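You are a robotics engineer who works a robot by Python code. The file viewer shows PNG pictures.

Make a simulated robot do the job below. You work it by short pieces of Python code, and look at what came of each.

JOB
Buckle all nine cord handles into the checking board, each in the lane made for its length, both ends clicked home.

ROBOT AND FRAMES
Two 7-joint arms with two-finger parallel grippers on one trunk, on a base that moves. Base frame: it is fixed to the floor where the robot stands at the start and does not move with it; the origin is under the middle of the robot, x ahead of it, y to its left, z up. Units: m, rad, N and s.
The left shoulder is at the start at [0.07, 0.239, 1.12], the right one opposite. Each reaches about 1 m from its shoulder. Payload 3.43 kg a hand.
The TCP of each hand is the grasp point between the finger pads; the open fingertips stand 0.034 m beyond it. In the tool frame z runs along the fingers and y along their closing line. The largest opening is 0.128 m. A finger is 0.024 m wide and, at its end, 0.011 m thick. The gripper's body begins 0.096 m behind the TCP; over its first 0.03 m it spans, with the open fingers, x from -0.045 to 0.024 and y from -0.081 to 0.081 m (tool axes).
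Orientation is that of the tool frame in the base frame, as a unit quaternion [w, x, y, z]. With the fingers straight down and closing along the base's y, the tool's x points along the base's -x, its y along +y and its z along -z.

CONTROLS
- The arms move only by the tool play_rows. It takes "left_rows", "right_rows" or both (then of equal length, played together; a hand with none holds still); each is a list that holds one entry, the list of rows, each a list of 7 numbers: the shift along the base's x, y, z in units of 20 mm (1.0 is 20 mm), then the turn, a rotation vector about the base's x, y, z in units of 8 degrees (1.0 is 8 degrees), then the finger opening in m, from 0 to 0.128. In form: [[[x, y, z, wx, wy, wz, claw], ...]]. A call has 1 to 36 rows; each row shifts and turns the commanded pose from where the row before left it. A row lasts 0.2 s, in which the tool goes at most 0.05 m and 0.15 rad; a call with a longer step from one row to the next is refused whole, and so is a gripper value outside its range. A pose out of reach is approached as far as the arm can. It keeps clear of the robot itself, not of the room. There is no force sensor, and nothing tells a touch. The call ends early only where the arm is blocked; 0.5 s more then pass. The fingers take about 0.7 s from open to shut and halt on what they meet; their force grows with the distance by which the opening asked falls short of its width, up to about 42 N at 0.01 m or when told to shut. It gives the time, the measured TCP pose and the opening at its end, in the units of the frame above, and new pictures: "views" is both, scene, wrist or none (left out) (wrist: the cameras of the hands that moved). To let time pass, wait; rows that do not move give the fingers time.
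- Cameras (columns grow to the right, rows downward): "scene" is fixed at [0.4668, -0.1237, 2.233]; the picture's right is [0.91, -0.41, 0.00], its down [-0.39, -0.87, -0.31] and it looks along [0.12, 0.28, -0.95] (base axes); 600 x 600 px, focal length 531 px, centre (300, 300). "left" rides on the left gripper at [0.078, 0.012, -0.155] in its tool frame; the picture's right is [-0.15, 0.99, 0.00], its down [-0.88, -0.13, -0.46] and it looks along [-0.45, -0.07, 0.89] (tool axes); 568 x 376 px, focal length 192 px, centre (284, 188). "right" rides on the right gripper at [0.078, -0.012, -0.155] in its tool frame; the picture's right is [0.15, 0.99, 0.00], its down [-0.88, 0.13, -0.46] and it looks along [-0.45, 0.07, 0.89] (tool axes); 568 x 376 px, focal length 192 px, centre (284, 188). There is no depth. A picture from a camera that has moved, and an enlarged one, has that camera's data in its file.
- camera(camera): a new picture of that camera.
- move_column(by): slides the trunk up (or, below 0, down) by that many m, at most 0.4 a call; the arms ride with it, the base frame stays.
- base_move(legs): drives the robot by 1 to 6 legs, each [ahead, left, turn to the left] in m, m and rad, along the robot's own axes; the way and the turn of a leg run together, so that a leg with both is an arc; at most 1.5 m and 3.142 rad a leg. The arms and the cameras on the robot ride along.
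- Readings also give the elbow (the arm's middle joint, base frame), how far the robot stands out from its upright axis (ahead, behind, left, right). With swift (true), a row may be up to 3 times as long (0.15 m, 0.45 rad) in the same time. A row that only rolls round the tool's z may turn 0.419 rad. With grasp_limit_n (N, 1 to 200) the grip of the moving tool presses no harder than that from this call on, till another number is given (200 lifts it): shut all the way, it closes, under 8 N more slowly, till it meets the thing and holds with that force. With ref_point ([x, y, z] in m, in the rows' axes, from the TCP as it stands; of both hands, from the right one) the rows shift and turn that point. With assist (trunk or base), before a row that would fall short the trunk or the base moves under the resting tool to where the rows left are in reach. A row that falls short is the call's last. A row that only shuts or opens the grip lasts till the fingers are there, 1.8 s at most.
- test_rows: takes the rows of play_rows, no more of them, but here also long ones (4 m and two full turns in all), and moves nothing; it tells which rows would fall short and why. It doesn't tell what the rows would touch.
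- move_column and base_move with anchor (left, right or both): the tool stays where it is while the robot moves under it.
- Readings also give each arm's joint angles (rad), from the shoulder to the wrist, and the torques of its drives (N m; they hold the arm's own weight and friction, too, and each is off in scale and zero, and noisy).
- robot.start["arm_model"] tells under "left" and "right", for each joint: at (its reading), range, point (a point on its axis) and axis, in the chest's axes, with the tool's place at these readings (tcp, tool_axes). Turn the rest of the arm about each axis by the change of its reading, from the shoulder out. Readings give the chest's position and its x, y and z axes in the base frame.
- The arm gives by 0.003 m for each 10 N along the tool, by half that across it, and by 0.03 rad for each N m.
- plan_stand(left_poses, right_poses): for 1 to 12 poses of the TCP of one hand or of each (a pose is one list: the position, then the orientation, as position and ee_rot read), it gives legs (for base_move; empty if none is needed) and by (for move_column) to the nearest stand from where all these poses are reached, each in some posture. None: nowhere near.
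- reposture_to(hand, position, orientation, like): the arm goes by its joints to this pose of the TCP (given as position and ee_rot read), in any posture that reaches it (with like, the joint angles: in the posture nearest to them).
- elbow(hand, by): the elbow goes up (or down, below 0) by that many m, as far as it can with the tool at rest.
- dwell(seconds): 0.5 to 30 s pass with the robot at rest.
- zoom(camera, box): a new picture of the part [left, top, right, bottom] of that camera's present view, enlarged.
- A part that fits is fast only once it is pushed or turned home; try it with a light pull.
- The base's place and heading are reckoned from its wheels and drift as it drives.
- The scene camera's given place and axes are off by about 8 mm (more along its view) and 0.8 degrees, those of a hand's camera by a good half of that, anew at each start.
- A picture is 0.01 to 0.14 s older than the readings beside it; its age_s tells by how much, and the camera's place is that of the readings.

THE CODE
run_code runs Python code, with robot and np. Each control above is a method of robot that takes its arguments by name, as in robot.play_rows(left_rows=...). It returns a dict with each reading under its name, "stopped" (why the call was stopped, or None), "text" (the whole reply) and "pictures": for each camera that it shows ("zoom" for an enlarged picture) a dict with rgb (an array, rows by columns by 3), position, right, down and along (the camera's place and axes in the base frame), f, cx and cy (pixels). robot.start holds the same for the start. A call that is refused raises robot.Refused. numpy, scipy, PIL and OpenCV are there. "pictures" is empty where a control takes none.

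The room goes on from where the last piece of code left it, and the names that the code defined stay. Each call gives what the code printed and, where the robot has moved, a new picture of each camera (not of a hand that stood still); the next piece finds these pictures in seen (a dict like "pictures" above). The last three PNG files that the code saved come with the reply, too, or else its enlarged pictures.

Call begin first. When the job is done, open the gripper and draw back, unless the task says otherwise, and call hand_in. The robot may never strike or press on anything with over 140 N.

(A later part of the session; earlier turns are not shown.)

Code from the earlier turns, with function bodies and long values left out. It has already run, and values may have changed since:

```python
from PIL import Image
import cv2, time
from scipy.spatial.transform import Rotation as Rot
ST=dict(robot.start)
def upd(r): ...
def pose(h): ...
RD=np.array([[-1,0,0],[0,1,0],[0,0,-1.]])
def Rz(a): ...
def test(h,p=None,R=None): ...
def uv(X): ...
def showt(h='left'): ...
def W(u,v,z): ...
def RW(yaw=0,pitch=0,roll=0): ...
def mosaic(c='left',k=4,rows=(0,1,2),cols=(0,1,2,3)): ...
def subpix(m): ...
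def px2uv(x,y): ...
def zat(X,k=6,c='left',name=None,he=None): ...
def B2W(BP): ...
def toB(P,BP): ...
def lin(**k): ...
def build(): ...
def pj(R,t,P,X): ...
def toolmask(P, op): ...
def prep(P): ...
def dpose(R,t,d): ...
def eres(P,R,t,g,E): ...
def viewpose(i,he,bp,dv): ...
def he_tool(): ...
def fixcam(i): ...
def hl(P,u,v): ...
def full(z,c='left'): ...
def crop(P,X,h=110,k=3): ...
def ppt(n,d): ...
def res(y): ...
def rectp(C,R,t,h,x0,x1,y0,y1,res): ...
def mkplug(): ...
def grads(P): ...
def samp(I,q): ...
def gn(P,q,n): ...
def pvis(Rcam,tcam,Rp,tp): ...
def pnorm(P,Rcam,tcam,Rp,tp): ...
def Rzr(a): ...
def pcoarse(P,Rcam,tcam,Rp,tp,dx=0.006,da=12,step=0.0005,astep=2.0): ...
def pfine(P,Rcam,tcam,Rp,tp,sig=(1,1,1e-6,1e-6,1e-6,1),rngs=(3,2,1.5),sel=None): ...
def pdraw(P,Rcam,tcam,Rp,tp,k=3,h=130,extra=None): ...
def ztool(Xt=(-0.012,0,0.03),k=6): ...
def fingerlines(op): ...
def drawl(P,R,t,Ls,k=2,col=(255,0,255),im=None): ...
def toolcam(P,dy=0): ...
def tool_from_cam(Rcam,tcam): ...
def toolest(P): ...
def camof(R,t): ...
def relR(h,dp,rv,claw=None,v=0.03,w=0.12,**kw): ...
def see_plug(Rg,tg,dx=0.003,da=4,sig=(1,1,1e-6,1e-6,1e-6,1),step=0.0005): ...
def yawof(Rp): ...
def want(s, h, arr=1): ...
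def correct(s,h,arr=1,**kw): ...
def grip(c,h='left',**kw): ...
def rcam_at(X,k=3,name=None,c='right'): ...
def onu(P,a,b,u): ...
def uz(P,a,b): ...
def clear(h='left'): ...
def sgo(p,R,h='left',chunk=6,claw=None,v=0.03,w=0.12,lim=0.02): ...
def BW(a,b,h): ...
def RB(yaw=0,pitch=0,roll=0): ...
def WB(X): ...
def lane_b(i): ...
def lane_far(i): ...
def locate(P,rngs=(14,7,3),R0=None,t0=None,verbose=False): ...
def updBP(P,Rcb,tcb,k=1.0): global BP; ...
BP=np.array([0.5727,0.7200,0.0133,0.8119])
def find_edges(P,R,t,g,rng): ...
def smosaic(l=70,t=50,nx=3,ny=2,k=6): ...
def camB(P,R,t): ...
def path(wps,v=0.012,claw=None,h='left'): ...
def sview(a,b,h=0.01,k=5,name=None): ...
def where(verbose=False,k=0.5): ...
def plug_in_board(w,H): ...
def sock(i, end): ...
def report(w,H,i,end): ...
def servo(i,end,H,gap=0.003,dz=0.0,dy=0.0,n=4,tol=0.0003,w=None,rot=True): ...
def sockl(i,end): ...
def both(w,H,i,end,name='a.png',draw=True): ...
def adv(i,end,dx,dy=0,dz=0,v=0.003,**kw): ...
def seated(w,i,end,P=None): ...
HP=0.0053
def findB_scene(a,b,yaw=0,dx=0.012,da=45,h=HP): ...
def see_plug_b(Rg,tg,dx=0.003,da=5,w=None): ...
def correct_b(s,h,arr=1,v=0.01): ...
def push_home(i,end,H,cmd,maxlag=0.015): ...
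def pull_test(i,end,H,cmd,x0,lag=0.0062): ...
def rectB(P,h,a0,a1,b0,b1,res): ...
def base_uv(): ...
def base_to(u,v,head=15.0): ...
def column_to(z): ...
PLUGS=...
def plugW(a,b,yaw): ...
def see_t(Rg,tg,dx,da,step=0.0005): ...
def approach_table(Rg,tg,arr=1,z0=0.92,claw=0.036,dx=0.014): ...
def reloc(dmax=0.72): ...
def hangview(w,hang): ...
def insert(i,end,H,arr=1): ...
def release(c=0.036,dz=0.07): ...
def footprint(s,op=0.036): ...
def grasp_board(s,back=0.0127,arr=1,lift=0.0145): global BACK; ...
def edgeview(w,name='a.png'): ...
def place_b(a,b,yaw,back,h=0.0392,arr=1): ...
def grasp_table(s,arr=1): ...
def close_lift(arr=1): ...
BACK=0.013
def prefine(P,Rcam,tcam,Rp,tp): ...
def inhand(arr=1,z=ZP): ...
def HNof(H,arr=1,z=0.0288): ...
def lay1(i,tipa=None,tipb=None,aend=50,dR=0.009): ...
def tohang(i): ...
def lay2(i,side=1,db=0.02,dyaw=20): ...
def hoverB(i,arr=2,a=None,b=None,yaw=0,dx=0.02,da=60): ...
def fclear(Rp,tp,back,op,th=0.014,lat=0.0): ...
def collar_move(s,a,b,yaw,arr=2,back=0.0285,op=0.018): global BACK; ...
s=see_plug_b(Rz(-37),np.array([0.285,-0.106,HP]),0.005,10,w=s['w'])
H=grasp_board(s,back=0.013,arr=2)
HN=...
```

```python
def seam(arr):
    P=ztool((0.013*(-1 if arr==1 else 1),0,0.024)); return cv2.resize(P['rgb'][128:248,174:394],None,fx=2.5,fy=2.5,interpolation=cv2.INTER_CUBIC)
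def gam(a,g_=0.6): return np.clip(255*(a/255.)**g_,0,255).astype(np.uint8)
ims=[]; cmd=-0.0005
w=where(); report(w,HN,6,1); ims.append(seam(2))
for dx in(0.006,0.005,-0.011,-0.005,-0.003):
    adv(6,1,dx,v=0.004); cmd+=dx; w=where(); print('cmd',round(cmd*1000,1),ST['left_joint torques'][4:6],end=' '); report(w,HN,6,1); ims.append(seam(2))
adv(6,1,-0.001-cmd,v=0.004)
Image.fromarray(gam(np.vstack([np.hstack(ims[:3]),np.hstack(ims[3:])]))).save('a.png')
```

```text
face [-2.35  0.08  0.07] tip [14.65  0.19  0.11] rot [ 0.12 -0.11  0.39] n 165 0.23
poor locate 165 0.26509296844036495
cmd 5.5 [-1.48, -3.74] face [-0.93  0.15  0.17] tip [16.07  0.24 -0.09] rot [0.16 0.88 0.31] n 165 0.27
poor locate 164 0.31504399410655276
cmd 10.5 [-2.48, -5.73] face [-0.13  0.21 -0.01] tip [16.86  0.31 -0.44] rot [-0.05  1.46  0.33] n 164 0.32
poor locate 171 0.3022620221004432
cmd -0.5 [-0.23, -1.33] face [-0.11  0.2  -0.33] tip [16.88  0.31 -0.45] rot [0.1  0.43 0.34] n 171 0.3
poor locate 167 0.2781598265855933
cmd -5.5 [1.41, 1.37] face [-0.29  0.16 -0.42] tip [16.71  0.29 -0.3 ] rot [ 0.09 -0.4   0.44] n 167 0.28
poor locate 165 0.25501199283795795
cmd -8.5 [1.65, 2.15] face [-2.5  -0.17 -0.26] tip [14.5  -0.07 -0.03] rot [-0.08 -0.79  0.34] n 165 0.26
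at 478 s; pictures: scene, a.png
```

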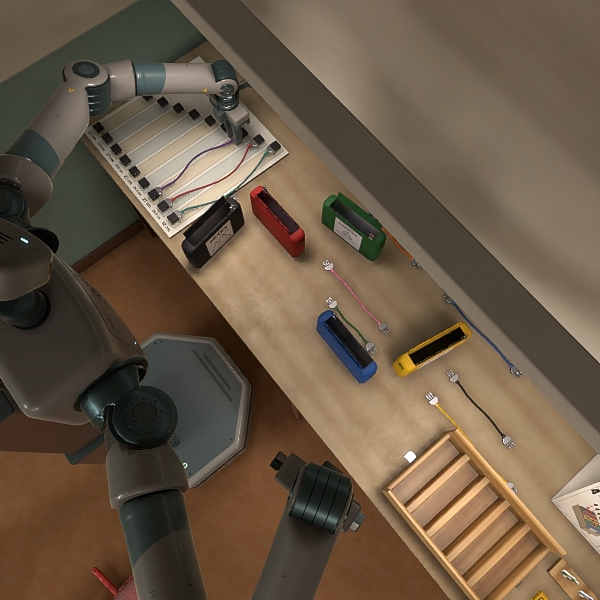

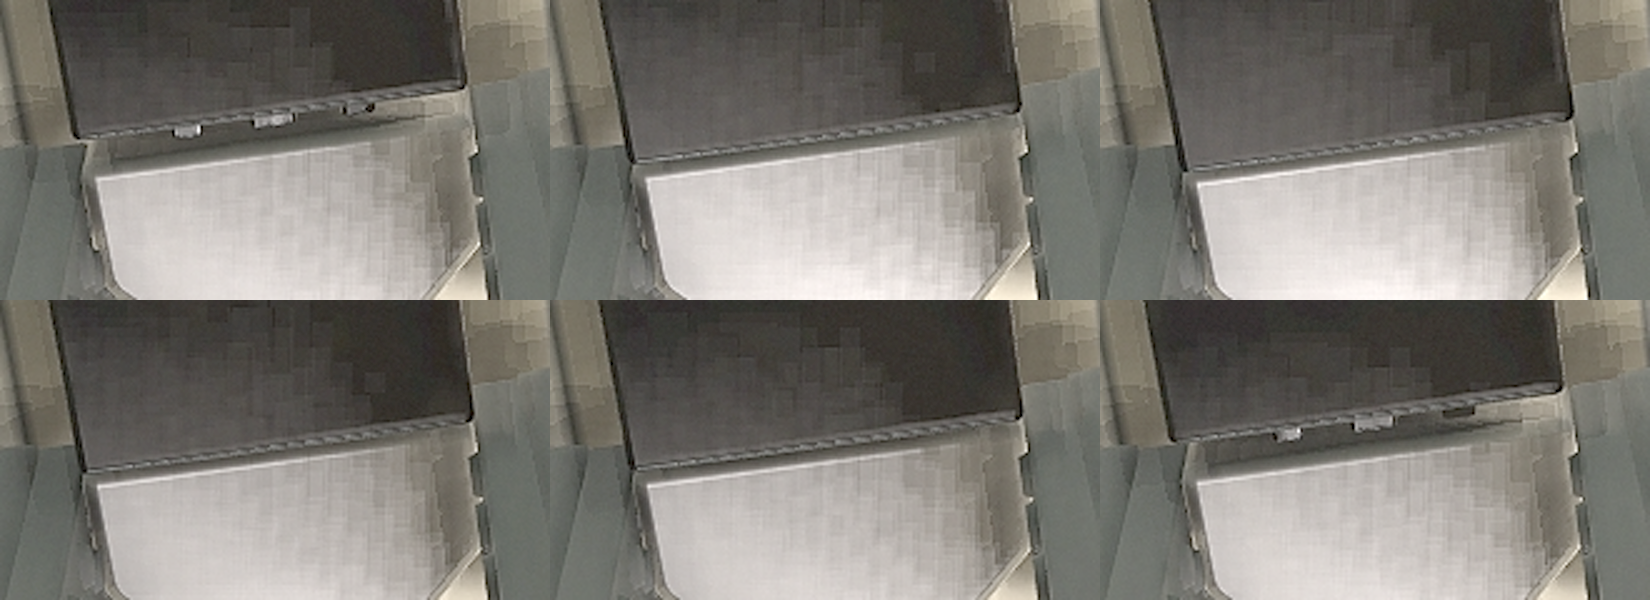

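```python
cmd=-0.001; ims=[]
for dx in(-0.008,-0.002,-0.002):
    adv(6,1,dx,v=0.004); cmd+=dx; w=where(); print('cmd',round(cmd*1000,1),ST['left_joint torques'][4:6],end=' '); d,tip,rv=report(w,HN,6,1); ims.append(seam(2))
    if d[0]<-0.005: break
adv(6,1,d[0]-cmd,v=0.004); cmd=d[0]
Image.fromarray(gam(np.hstack(ims))).save('a.png')
```

```text
cmd -9.0 [1.54, 1.7] face [-3.   -0.27 -0.21] tip [14.   -0.16 -0.05] rot [ 0.01 -0.54  0.38] n 166 0.23
cmd -11.0 [0.55, 0.67] face [-8.22 -0.48 -0.08] tip [ 8.78 -0.38  0.04] rot [-0.12 -0.4   0.34] n 171 0.24
at 480 s; pictures: scene, left, a.png
```

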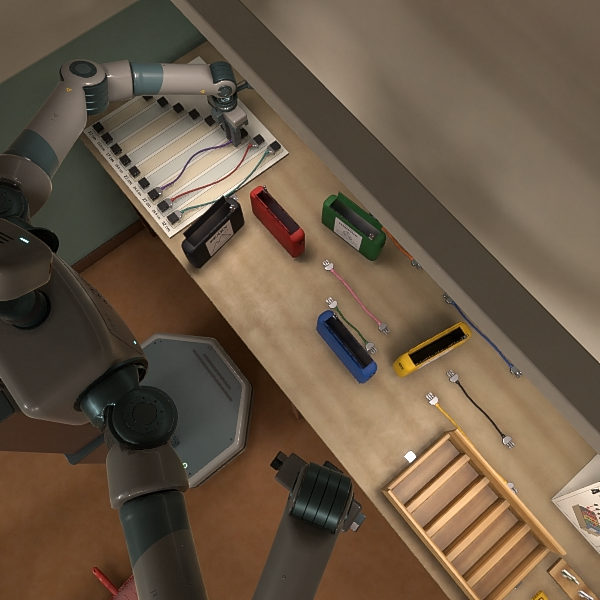

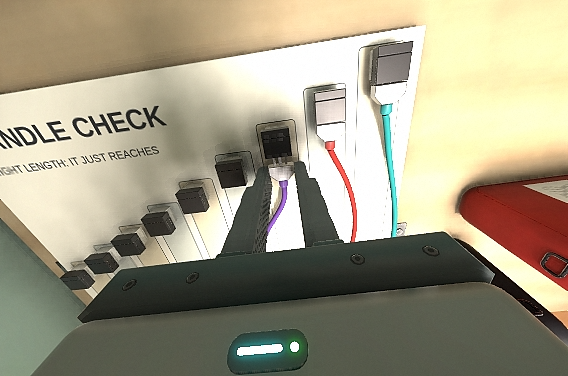

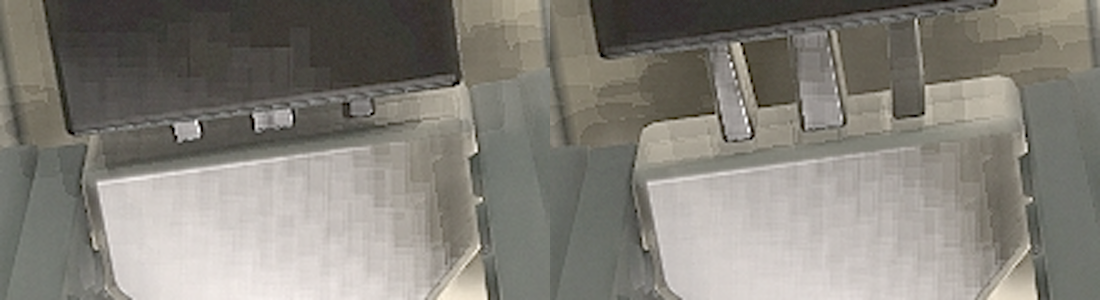

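```python
def st(i,end,H,cmd):
    w=where(); print('cmd',round(cmd*1000,1),ST['left_joint torques'][4:6],end=' '); d,tip,rv=report(w,H,i,end); return d,tip,rv
def where(verbose=False,k=0.5):
    M=mosaic(); Rcb,tcb,n,e=locate(M,rngs=(10,5,2.5),verbose=verbose); updBP(M,Rcb,tcb,k)
    Rtb,ttb=tool_from_cam(Rcb,tcb)
    if n<80 or e>0.35: print('poor locate',n,e)
    return dict(M=M,Rc=Rcb,tc=tcb,R=Rtb,t=ttb,n=n,e=e)
d,tip,rv=st(6,1,HN,cmd)
adv(6,1,0.008-cmd,dy=-tip[1],v=0.006); cmd=0.008; d,tip,rv=st(6,1,HN,cmd)
for dx in(0.004,0.004):
    adv(6,1,dx); cmd+=dx; d,tip,rv=st(6,1,HN,cmd)
ims=[seam(2)]
for tgt in(-0.001,-0.007,-0.010):
    adv(6,1,tgt-cmd,v=0.004); cmd=tgt; d,tip,rv=st(6,1,HN,cmd)
ims.append(seam(2)); adv(6,1,d[0]-cmd,v=0.004); cmd=d[0]
Image.fromarray(gam(np.hstack(ims))).save('a.png')
```

```text
cmd -8.2 [0.07, -0.53] face [-9.44 -0.46 -0.06] tip [ 7.56 -0.36 -0.06] rot [-0.09  0.02  0.33] n 175 0.21
cmd 8.0 [-1.98, -4.23] face [-0.22  0.39  0.23] tip [16.78  0.48 -0.08] rot [-0.01  1.05  0.32] n 163 0.29
cmd 12.0 [-2.83, -6.51] face [ 0.28  0.45 -0.03] tip [17.28  0.55 -0.54] rot [-0.04  1.72  0.33] n 160 0.29
cmd 16.0 [-3.55, -7.88] face [ 0.62  0.48 -0.08] tip [17.61  0.52 -0.67] rot [-0.01  2.01  0.15] n 161 0.28
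cmd -1.0 [0.16, -0.91] face [ 0.5   0.41 -0.37] tip [17.5   0.5  -0.45] rot [0.12 0.26 0.3 ] n 166 0.3
cmd -7.0 [1.78, 2.05] face [-0.97  0.19 -0.24] tip [16.03  0.31 -0.04] rot [-0.05 -0.69  0.41] n 163 0.24
cmd -10.0 [0.49, 0.71] face [-8.35 -0.14  0.02] tip [ 8.65 -0.05  0.11] rot [-0.19 -0.32  0.3 ] n 177 0.22
at 487 s; pictures: scene, a.png
```

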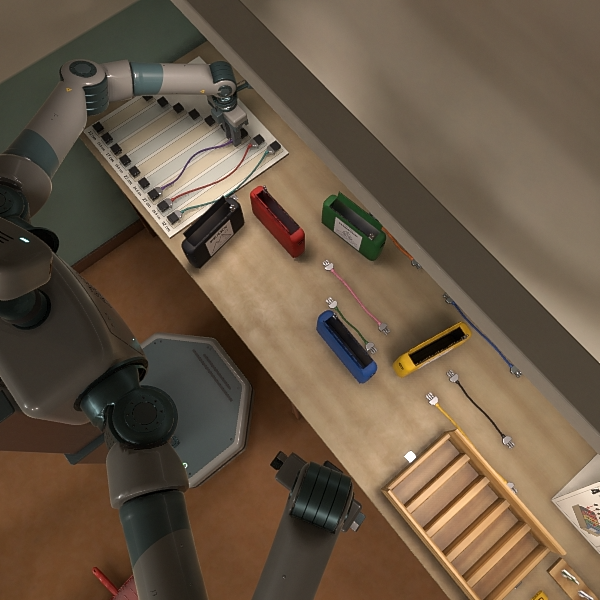

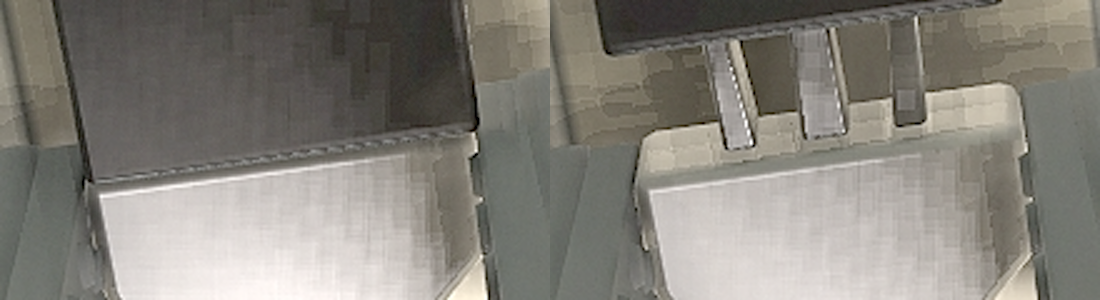

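```python
adv(6,1,0.009-cmd,v=0.006); cmd=0.009; d,tip,rv=st(6,1,HN,cmd)
adv(6,1,d[0]-cmd,v=0.004); cmd=d[0]
grip(0.033); upd(robot.dwell(seconds=2.0)); ims=[seam(2)]
w=where(); im,P=seated(w,6,1)
grip(0.0); d,tip,rv=st(6,1,HN,cmd); ims.append(seam(2))
for tgt in(-0.006,-0.008,-0.010):
    adv(6,1,tgt-cmd,v=0.004); cmd=tgt; d,tip,rv=st(6,1,HN,cmd)
ims.append(seam(2)); adv(6,1,d[0]-cmd,v=0.004); cmd=d[0]
Image.fromarray(gam(np.hstack(ims))).save('a.png')
```

```text
cmd 9.0 [-1.98, -4.49] face [0.41 0.45 0.26] tip [17.4   0.54 -0.05] rot [-0.02  1.06  0.32] n 165 0.33
seated 6 1 [-0.96  0.18 -0.  ] 0.01 67 0.26
cmd 0.4 [-0.04, -0.29] face [0.57 0.31 0.81] tip [17.57  0.4   0.85] rot [-0.24 -0.13  0.3 ] n 160 0.27
cmd -6.0 [1.42, 2.02] face [0.46 0.3  0.72] tip [17.46  0.39  0.92] rot [-0.19 -0.68  0.32] n 160 0.26
cmd -8.0 [1.67, 2.37] face [-1.53  0.07  0.59] tip [15.46  0.15  0.84] rot [-0.25 -0.84  0.26] n 157 0.25
cmd -10.0 [0.53, 0.66] face [-8.98 -0.07  0.7 ] tip [ 8.02 -0.02  0.8 ] rot [-0.35 -0.32  0.17] n 177 0.2
at 494 s; pictures: scene, a.png
```

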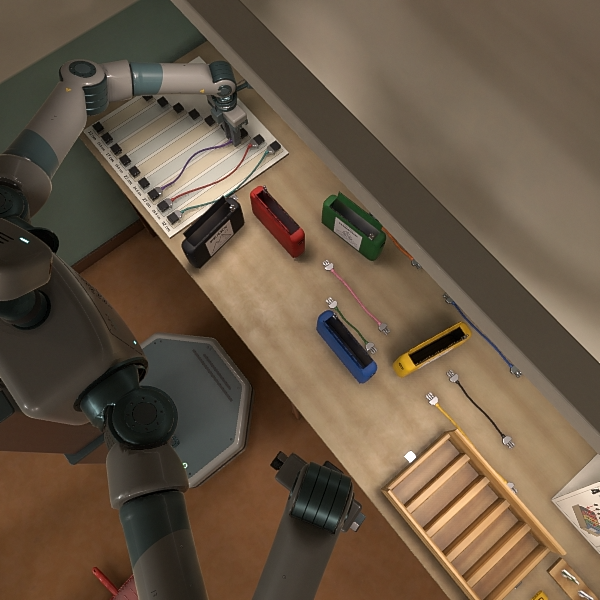

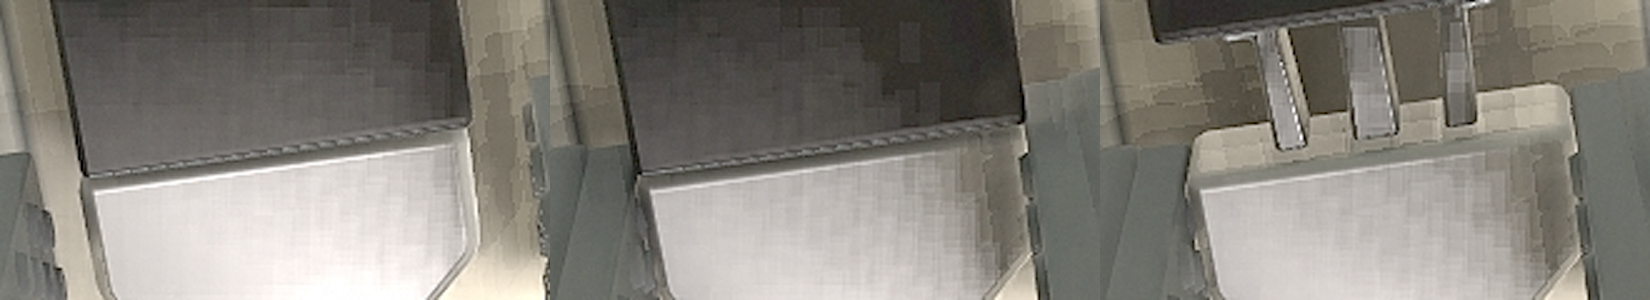

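```python
adv(6,1,0.009-cmd,v=0.006); cmd=0.009; d,tip,rv=st(6,1,HN,cmd)
adv(6,1,d[0]-cmd,v=0.004); release(0.033,0.05)
def regrip(i,end,arr,back=0.015,x0=-0.0011,op=0.034):
    Rs,ts=sock(i,end); yaw=(180 if end==0 else 0)+(180 if arr==2 else 0)
    tw=ts+Rs[:,0]*(x0-back)+[0,0,0.0288]
    ok=sgo(BW(*(tw+[0,0,0.05])),RB(yaw),claw=op)
    for dz in(0.02,0.0,0.0,0.0):
        w=where(); Rb,tb=B2W(BP); dp=tw+[0,0,dz]-w['t']; rv=Rot.from_matrix(Rz(yaw)@RD@w['R'].T).as_rotvec()
        if np.abs(dp).max()<0.0004: break
        relR('left',Rb@dp,Rb@rv*(np.abs(rv).max()>0.005),v=0.01)
    w=where(); H=dict(R=w['R'].T@Rs,t=w['R'].T@(ts+Rs[:,0]*x0-w['t'])); grip(0.0); print('opening',ST['left_opening'],'in hand',H['t']); return H
HN=regrip(6,0,1); cmd=-0.0011; d,tip,rv=st(6,0,HN,cmd); ims=[seam(1)]
for tgt in(0.007,0.011,-0.001,-0.008,-0.011,-0.014):
    adv(6,0,tgt-cmd,v=0.004); cmd=tgt; d,tip,rv=st(6,0,HN,cmd)
    if tgt==0.011: ims.append(seam(1))
    if d[0]<-0.004: break
ims.append(seam(1)); adv(6,0,d[0]-cmd,v=0.004); cmd=d[0]
Image.fromarray(gam(np.hstack(ims))).save('a.png')
```

```text
cmd 9.0 [-1.93, -4.25] face [0.3  0.52 0.96] tip [17.3   0.56  0.6 ] rot [-0.3   1.19  0.14] n 158 0.26
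opening 0.0248 in hand [-0.0152 -0.      0.0285]
cmd -1.1 [-0.07, -0.39] face [-1.2  -0.13 -0.6 ] tip [15.8  -0.13 -0.57] rot [-0.03 -0.12 -0.01] n 314 0.11
cmd 7.0 [2.55, 1.15] face [-1.21 -0.09 -0.39] tip [15.79 -0.14 -0.65] rot [-0.1   0.88 -0.14] n 328 0.14
cmd 11.0 [4.11, 2.25] face [-1.11 -0.03 -0.24] tip [15.89 -0.09 -0.69] rot [-0.04  1.51 -0.22] n 323 0.12
cmd -1.0 [0.31, 0.27] face [-0.98 -0.03 -0.46] tip [16.02 -0.08 -0.56] rot [ 0.    0.32 -0.16] n 324 0.14
cmd -8.0 [-2.32, -1.8] face [-1.09 -0.06 -0.77] tip [15.91 -0.05 -0.46] rot [-0.11 -1.05  0.02] n 306 0.11
cmd -11.0 [-2.39, -2.02] face [-4.44 -0.08 -0.9 ] tip [12.55 -0.08 -0.54] rot [-0.09 -1.22 -0.  ] n 306 0.1
at 509 s; pictures: scene, left, a.png
```

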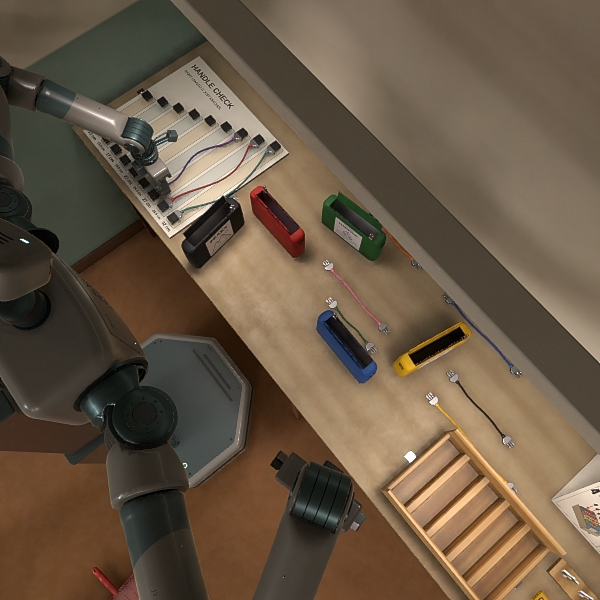

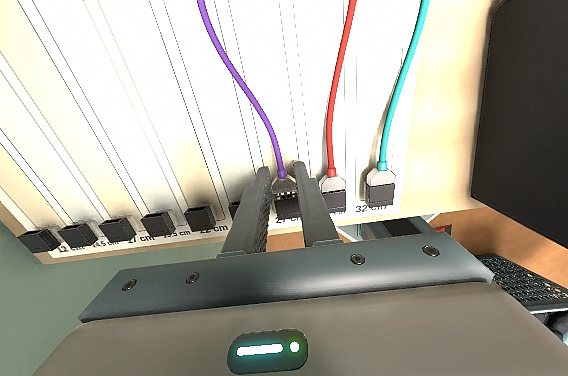

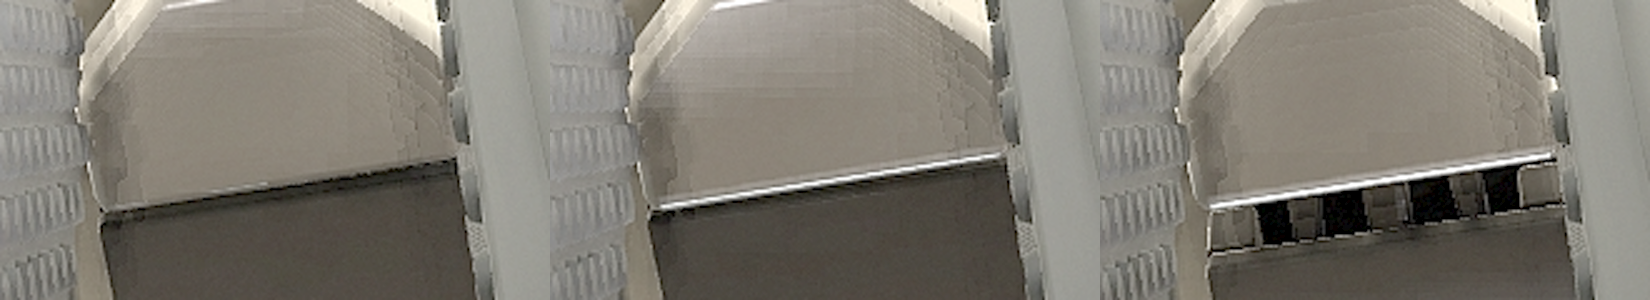

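```python
adv(6,0,0.011-cmd,v=0.006); cmd=0.011; d,tip,rv=st(6,0,HN,cmd); adv(6,0,d[0]-cmd,v=0.004); release(0.034,0.05)
def topview(i,end,yaw=180,h=0.075):
    Rs,ts=sock(i,end); tw=ts-Rz(yaw)@RD@np.array([0.078,0.012,0]); tw[2]=h
    sgo(BW(*tw),RB(yaw)); w=where(); P=camB(ztool(w['R'].T@(ts-w['t'])),w['Rc'],w['tc'])
    im=rectp(P,Rs,ts,0.0053,-0.018,0.008,-0.016,0.016,0.00005).copy()
    for x_ in(-0.002,-0.001,0): 
        k=int((x_+0.018)/0.00005); im[:25,k]=(255,0,255); im[-25:,k]=(255,0,255)
    print(i,end,'camera offset',(Rs.T@(w['tc']-ts)*1000).round(1)); return gam(im,0.7)
ims=[topview(6,0),topview(7,0),topview(8,0)]
ims2=[topview(6,1),topview(7,1),topview(8,1)]
Image.fromarray(np.vstack([np.hstack(ims),np.hstack(ims2)])).save('a.png')
```

```text
cmd 11.0 [3.98, 2.49] face [-1.07  0.25 -0.27] tip [15.92  0.21 -0.68] rot [ 0.01  1.39 -0.14] n 324 0.14
6 0 camera offset [  0.   -2.3 210.3]
7 0 camera offset [  1.4   0.3 207.7]
8 0 camera offset [ -2.8   0.5 209. ]
6 1 camera offset [ -1.2   2.7 208.3]
7 1 camera offset [ -0.6   0.1 208.9]
8 1 camera offset [ -0.5  -2.3 209.8]
at 525 s; pictures: scene, left, a.png
```

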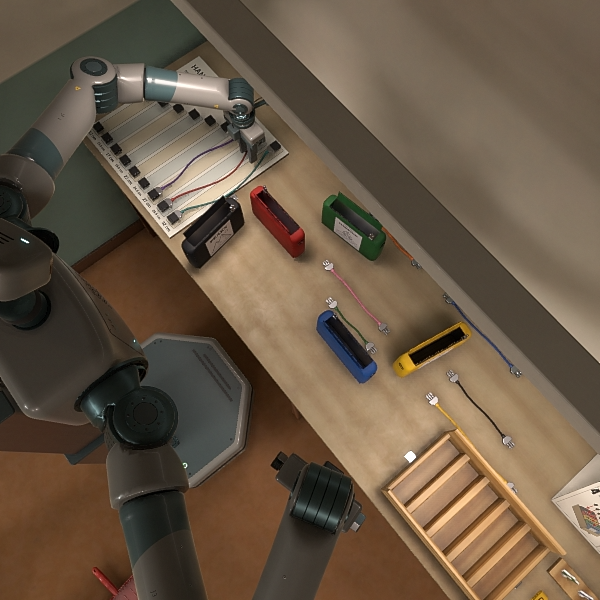

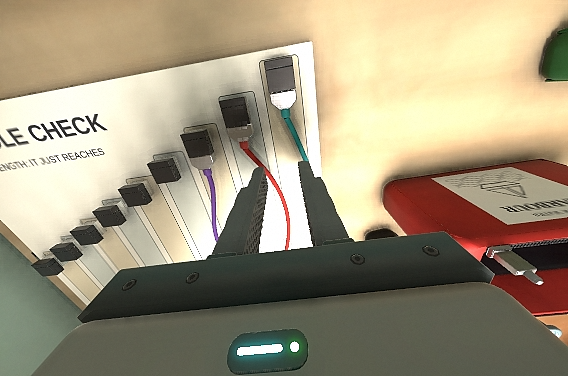

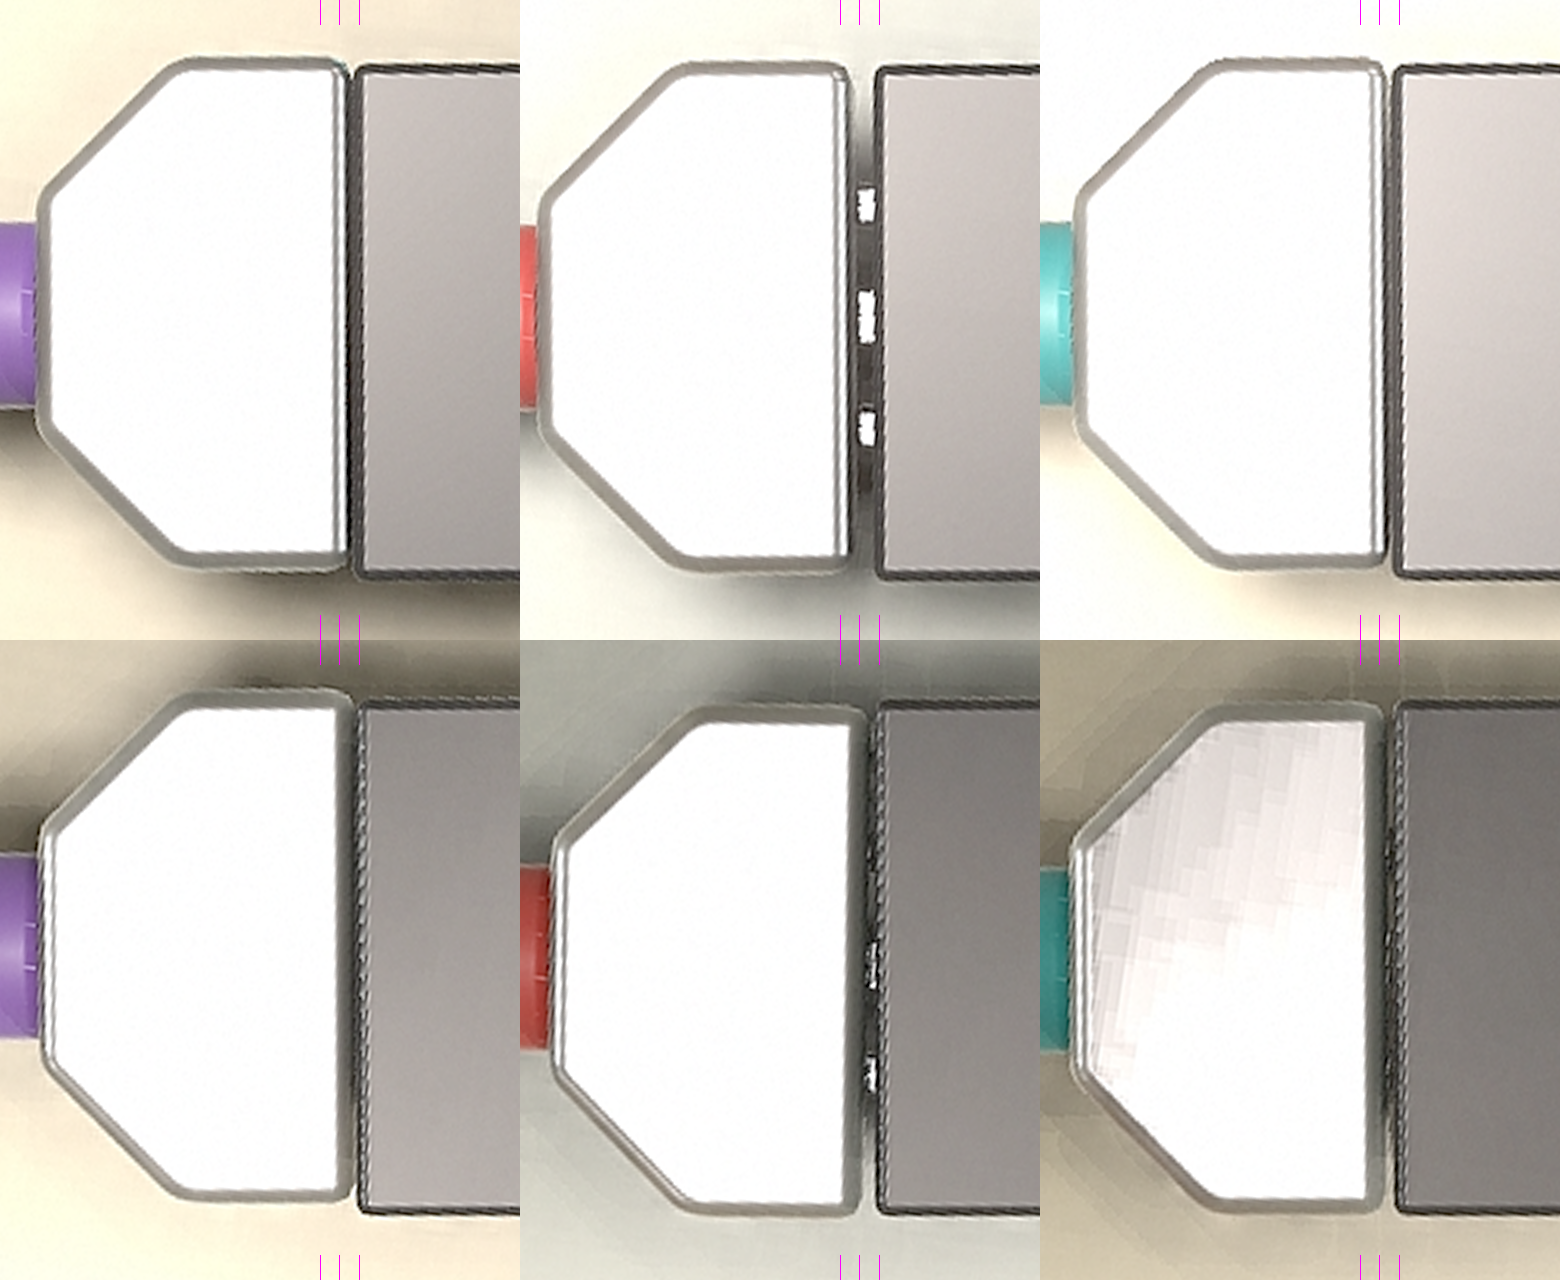

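```python
sgo(BW(0.30,-0.17,0.13),RB(90)); sgo(BW(0.33,-0.19,0.12),RB(10))
HN=regrip(8,1,1,back=0.0135,x0=-0.0008); cmd=-0.0008; d,tip,rv=st(8,1,HN,cmd); ims=[seam(1)]
for tgt in(0.004,0.007,0.011,-0.001,-0.004,-0.0055,-0.007,-0.008,-0.009,-0.010,-0.011):
    adv(8,1,tgt-cmd,v=0.004); cmd=tgt; upd(robot.dwell(seconds=0.5)); d,tip,rv=st(8,1,HN,cmd)
    if tgt==0.011: ims.append(seam(1))
    if d[0]<-0.004: break
ims.append(seam(1)); adv(8,1,d[0]-cmd,v=0.004); cmd=d[0]
Image.fromarray(gam(np.hstack(ims))).save('a.png')
```

```text
opening 0.0248 in hand [-0.0135  0.0003  0.0281]
cmd -0.8 [0.16, -0.34] face [-0.86  0.17  0.02] tip [16.13  0.18 -0.01] rot [0.08 0.12 0.02] n 128 0.15
cmd 4.0 [-1.25, -2.72] face [-0.72  0.15  0.17] tip [16.28  0.15 -0.08] rot [ 0.08  0.86 -0.01] n 126 0.18
cmd 7.0 [-1.5, -4.08] face [-0.6   0.18  0.19] tip [16.4   0.15 -0.17] rot [ 0.17  1.23 -0.1 ] n 116 0.14
cmd 11.0 [-2.5, -6.02] face [-0.09  0.25 -0.1 ] tip [16.9   0.25 -0.66] rot [ 0.16  1.88 -0.03] n 118 0.15
cmd -1.0 [0.66, 0.13] face [-0.09  0.3  -0.47] tip [16.91  0.32 -0.53] rot [0.08 0.19 0.06] n 127 0.17
cmd -4.0 [1.39, 1.71] face [-0.3   0.25 -0.46] tip [16.7   0.26 -0.36] rot [ 0.01 -0.32  0.04] n 130 0.19
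cmd -5.5 [1.65, 2.18] face [-1.05  0.17 -0.34] tip [15.95  0.18 -0.19] rot [-0.01 -0.51  0.06] n 130 0.18
cmd -7.0 [1.67, 2.17] face [-2.14  0.07 -0.25] tip [14.86  0.1  -0.1 ] rot [-0.02 -0.49  0.11] n 133 0.2
cmd -8.0 [1.66, 2.16] face [-2.77  0.01 -0.23] tip [14.23  0.05 -0.09] rot [-0.02 -0.49  0.12] n 133 0.18
cmd -9.0 [0.62, 0.7] face [-7.63 -0.09  0.06] tip [ 9.37 -0.07  0.1 ] rot [-0.08 -0.12  0.05] n 138 0.17
at 548 s; pictures: scene, left, a.png
```

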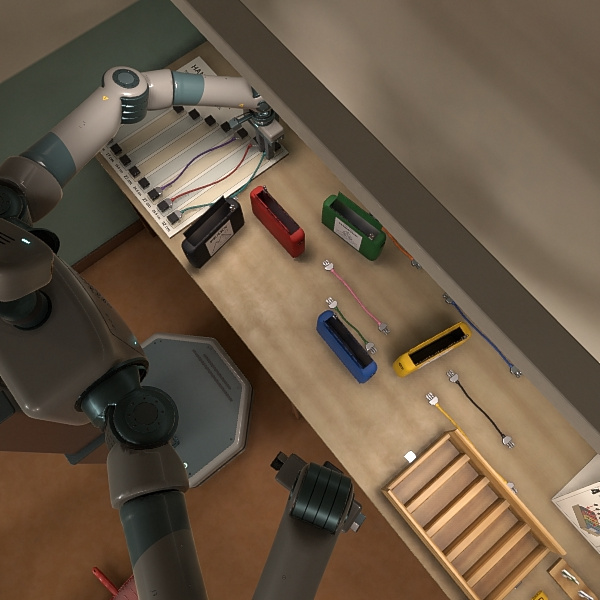

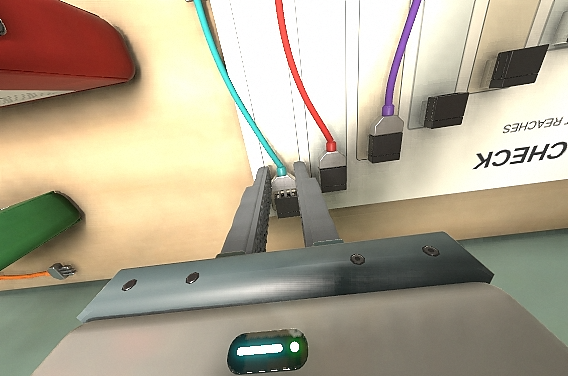

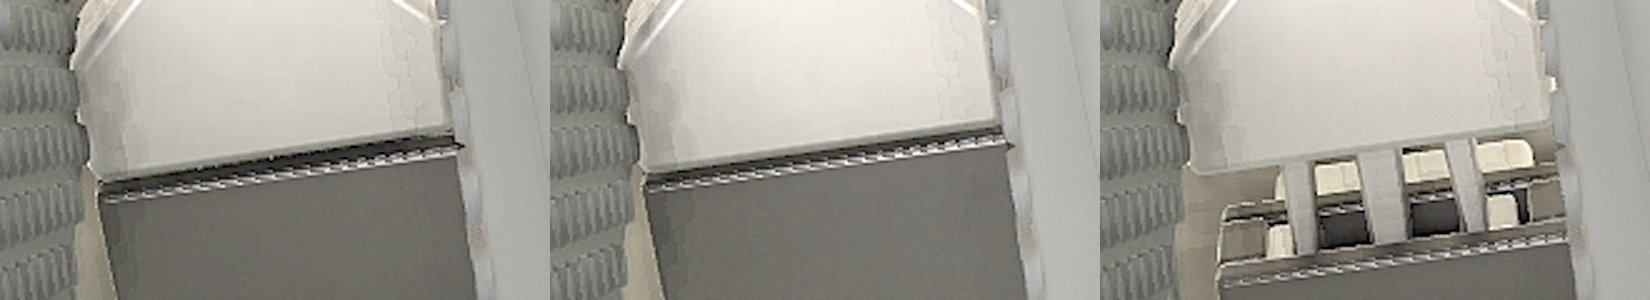

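```python
def seat(i,end,H,cmd,top=None):
    top=(0.0105 if end==0 else 0.009) if top is None else top
    adv(i,end,top-0.003-cmd,v=0.005); cmd=top-0.003; d0,tip,rv=st(i,end,H,cmd)
    adv(i,end,0.003); cmd=top; d,tip,rv=st(i,end,H,cmd)
    for k in range(2):
        if d[0]>-0.002 and d[0]-d0[0]<0.0006: break
        d0=d; adv(i,end,0.0025); cmd+=0.0025; d,tip,rv=st(i,end,H,cmd)
    ok=d[0]>-0.002 and d[0]-d0[0]<0.0006
    adv(i,end,d[0]+0.0015-cmd,v=0.004); print('HOME' if ok else 'NOT HOME'); return ok
seat(8,1,HN,cmd); release(0.034,0.05)
HN=regrip(7,1,1,back=0.0135,x0=-0.0008); seat(7,1,HN,-0.0008); release(0.034,0.07)
sgo(BW(0.2,-0.14,0.16),RB(90)); sgo(BW(0.06,-0.15,0.13),RB(170))
HN=regrip(7,0,1,back=0.0135,x0=-0.0015); seat(7,0,HN,-0.0015); release(0.034,0.05)
HN=regrip(8,0,1,back=0.0135,x0=-0.0007); seat(8,0,HN,-0.0007); release(0.034,0.05)
ims=[topview(8,0),topview(7,0)]; ims+=[topview(7,1),topview(8,1)]
Image.fromarray(np.hstack([a[120:520,:] for a in ims])).resize((1560,300),Image.LANCZOS).save('a.png')
```

```text
cmd 6.0 [-1.51, -3.23] face [-0.49  0.18  0.18] tip [16.51  0.17 -0.1 ] rot [ 0.06  0.95 -0.03] n 118 0.16
cmd 9.0 [-1.69, -4.71] face [-0.19  0.23  0.17] tip [16.8   0.22 -0.22] rot [ 0.11  1.32 -0.04] n 116 0.16
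HOME
opening 0.0248 in hand [-0.0139  0.0003  0.0288]
cmd 6.0 [-1.98, -3.25] face [-0.53  0.18  0.16] tip [16.47  0.15 -0.11] rot [-0.07  0.91 -0.08] n 150 0.18
cmd 9.0 [-2.51, -4.83] face [-0.2   0.14 -0.07] tip [16.8   0.15 -0.48] rot [0.08 1.38 0.02] n 145 0.16
HOME
opening 0.0249 in hand [-0.0129  0.0002  0.0278]
cmd 7.5 [2.83, 1.69] face [-1.66 -0.17  0.58] tip [15.33 -0.17  0.28] rot [ 0.07  1.01 -0.02] n 308 0.13
cmd 10.5 [4.03, 2.15] face [-1.06 -0.2   0.68] tip [15.94 -0.21  0.25] rot [ 0.17  1.44 -0.04] n 310 0.12
cmd 13.0 [4.93, 2.94] face [-0.45  0.02  0.76] tip [16.54  0.01  0.18] rot [ 0.2   1.95 -0.03] n 312 0.13
cmd 15.5 [5.76, 3.16] face [0.05 0.08 0.89] tip [17.04  0.09  0.21] rot [0.22 2.29 0.04] n 306 0.12
HOME
opening 0.0246 in hand [-0.0135 -0.0003  0.0287]
cmd 7.5 [3.71, 1.01] face [-1.2   0.17 -0.13] tip [15.8   0.2  -0.44] rot [-0.31  1.05  0.11] n 270 0.13
cmd 10.5 [5.35, 1.5] face [-1.21  0.17 -0.05] tip [15.79  0.21 -0.48] rot [-0.31  1.45  0.15] n 269 0.13
HOME
8 0 camera offset [ -0.2   0.4 209.5]
7 0 camera offset [  0.5   0.1 207.9]
7 1 camera offset [ -1.5   2.2 209.8]
8 1 camera offset [  0.3  -1.5 207.3]
at 597 s; pictures: scene, left, a.png
```

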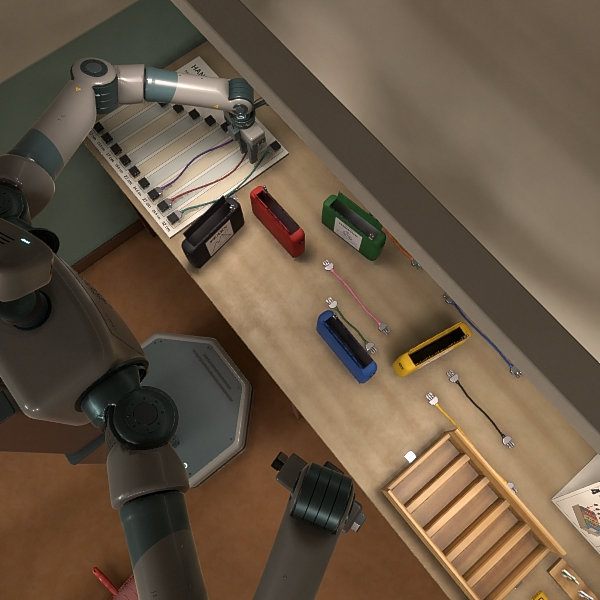

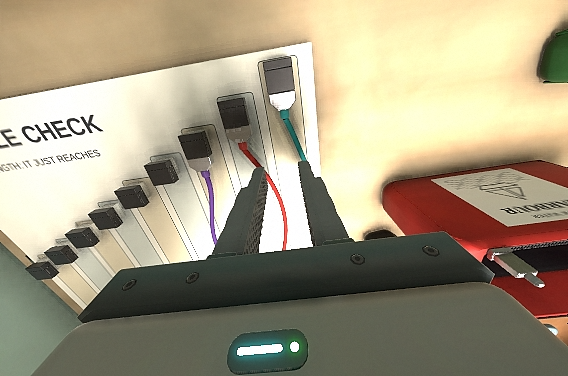

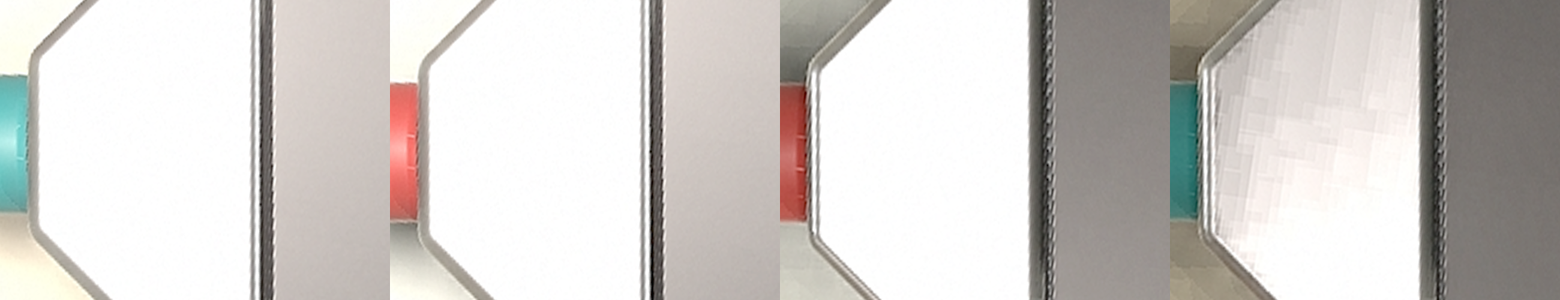

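```python
DONE={6,7,8}
def insert(i,end,H):
    w=servo(i,end,H,gap=0.007,n=1,dz=0.0005)
    w=servo(i,end,H,gap=0.0025,w=w,n=6)
    d,tip,rv=report(w,H,i,end)
    if abs(tip[2])>0.0005 or abs(tip[1])>0.001: print('not aligned'); both(w,H,i,end); return False
    x0=d[0]; adv(i,end,0.0058); w=where(); d,tip,rv=report(w,H,i,end)
    if tip[0]<0.0014: print('tips did not enter'); both(w,H,i,end); adv(i,end,-0.006); return False
    cmd=x0+0.0058
    adv(i,end,0.004,dy=-0.8*tip[1],dz=-0.5*tip[2]); cmd+=0.004
    return seat(i,end,H,cmd)
sgo(BW(0.2,-0.15,0.28),RB(135)); ok=sgo(W(0.76,0.36,1.10),RW(90),claw=0.036); showt()
base_to(0.18,-0.30)
Rg,tg=plugW(*PLUGS['yellow']); tw=tg-BACK*Rg[:,0]
ok=sgo(tw+[0,0,0.25],Rg@RD); showt(); print(test('left',tw+[0,0,0.028],Rg@RD))
s=approach_table(Rg,tg,z0=0.93); Image.fromarray(s['im']).save('a.png')
```

```text
left uvz [0.7593 0.3607 1.1016] rv [ 0.25 -0.03 90.21] open 0.0359 q [ 1.506  0.628 -1.494  1.873 -1.607  1.625 -0.325] elb [0.6179 0.671  1.323 ]
base (array([ 0.1839, -0.3038]), 0.266) None
left uvz [ 0.8025 -0.3526  1.0541] rv [ 0.4   0.08 90.53] open 0.0359 q [ 1.454  0.147 -1.531  1.447 -1.688  1.578 -0.267] elb [ 0.6759 -0.0381  1.2934]
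every row is in reach
plug [ 0.8013 -0.354   0.8052] 90.9 sc 5.8 in tool [  1.6  -0.4 125.1] z 0.9303
at 611 s; pictures: scene, right, left, a.png
```

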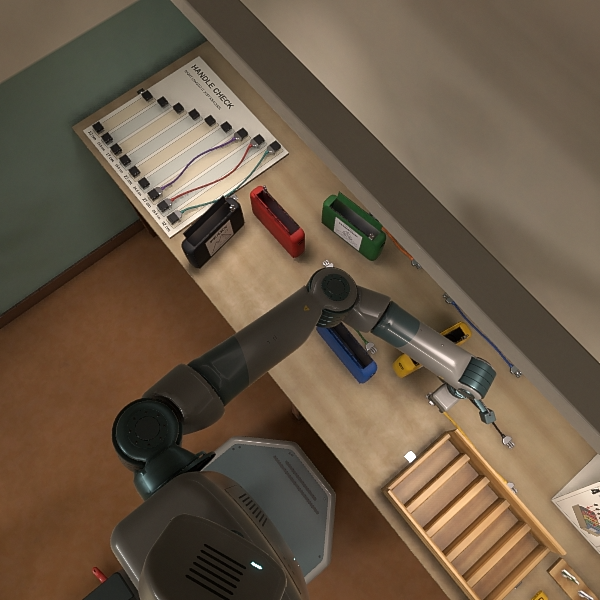

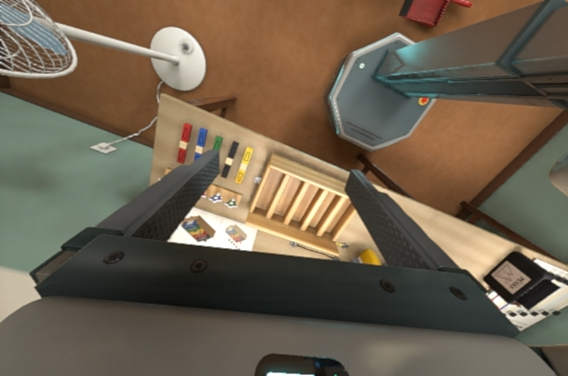

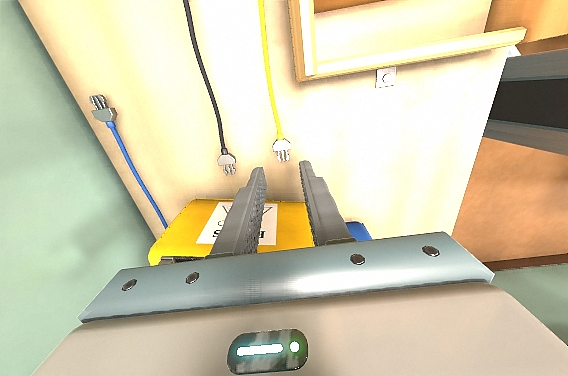

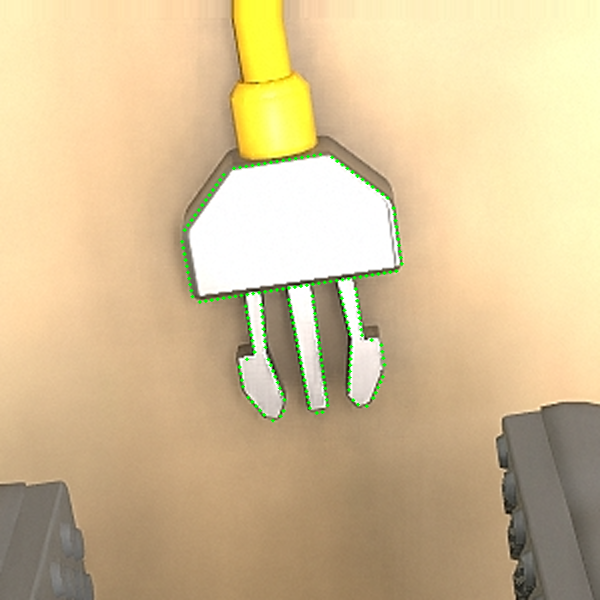

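```python
s=see_t(s['Rp'],s['tp'],0.004,3)
H=grasp_table(s); showt()
if H is not None:
    p0,R_=pose('left'); u0,v0,_=uv(p0)
    path([(W(u0+0.01,v0-0.02,0.94),R_),(W(u0+0.025,v0-0.09,1.04),R_),(W(u0+0.035,v0-0.14,1.12),R_),(W(u0+0.04,v0-0.10,1.19),R_)],v=0.018); showt()
    column_to(ST['chest position'][2]+0.103); showt(); print(clear())
```

```text
plug [ 0.8014 -0.3546  0.8052] 90.7 sc 8.5 in tool [  2.2  -0.4 125.1] z 0.9303
plug [ 0.8014 -0.3552  0.8052] 90.8 sc 8.3 in tool [-13.4  -1.3  69.1] z 0.8744
plug [ 0.8005 -0.3558  0.8052] 90.5 sc 8.1 in tool [-12.1   1.   42.1] z 0.8472
plug [ 0.8019 -0.3552  0.8052] 90.2 sc 8.4 in tool [-13.4  -0.7  32.3] z 0.8376
torque change -0.95 z 0.8348
inhand [-13.16   0.12  28.6 ] yaw -0.19 (edge fit y 0.17 yaw -0.29 ) sc 8.7
opening 0.0245
inhand [-13.26   0.03  28.6 ] yaw -0.11 (edge fit y 0.16 yaw -0.71 ) sc 7.7
inhand [-13.07   0.01  28.6 ] yaw -0.05 (edge fit y 0.38 yaw -2.05 ) sc 7.0
left uvz [ 0.8023 -0.3695  0.8528] rv [ 0.27  0.09 90.53] open 0.0245 q [ 1.196  0.049 -1.672  1.18  -1.88   1.325 -0.375] elb [ 0.6477 -0.0785  1.1839]
left uvz [ 0.8422 -0.4673  1.1876] rv [ 0.27  0.09 90.53] open 0.0245 q [ 1.649 -0.194 -1.436  0.922 -1.58   1.712 -0.443] elb [ 0.6621 -0.1797  1.3824]
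left uvz [ 0.8439 -0.47    1.2914] rv [ 0.25 -0.03 90.53] open 0.0245 q [ 1.644 -0.195 -1.424  0.918 -1.592  1.721 -0.445] elb [ 0.6632 -0.1814  1.4831]
(0.05567780857742741, 1.131441308387134)
at 625 s; pictures: scene, right, left, a.png
```

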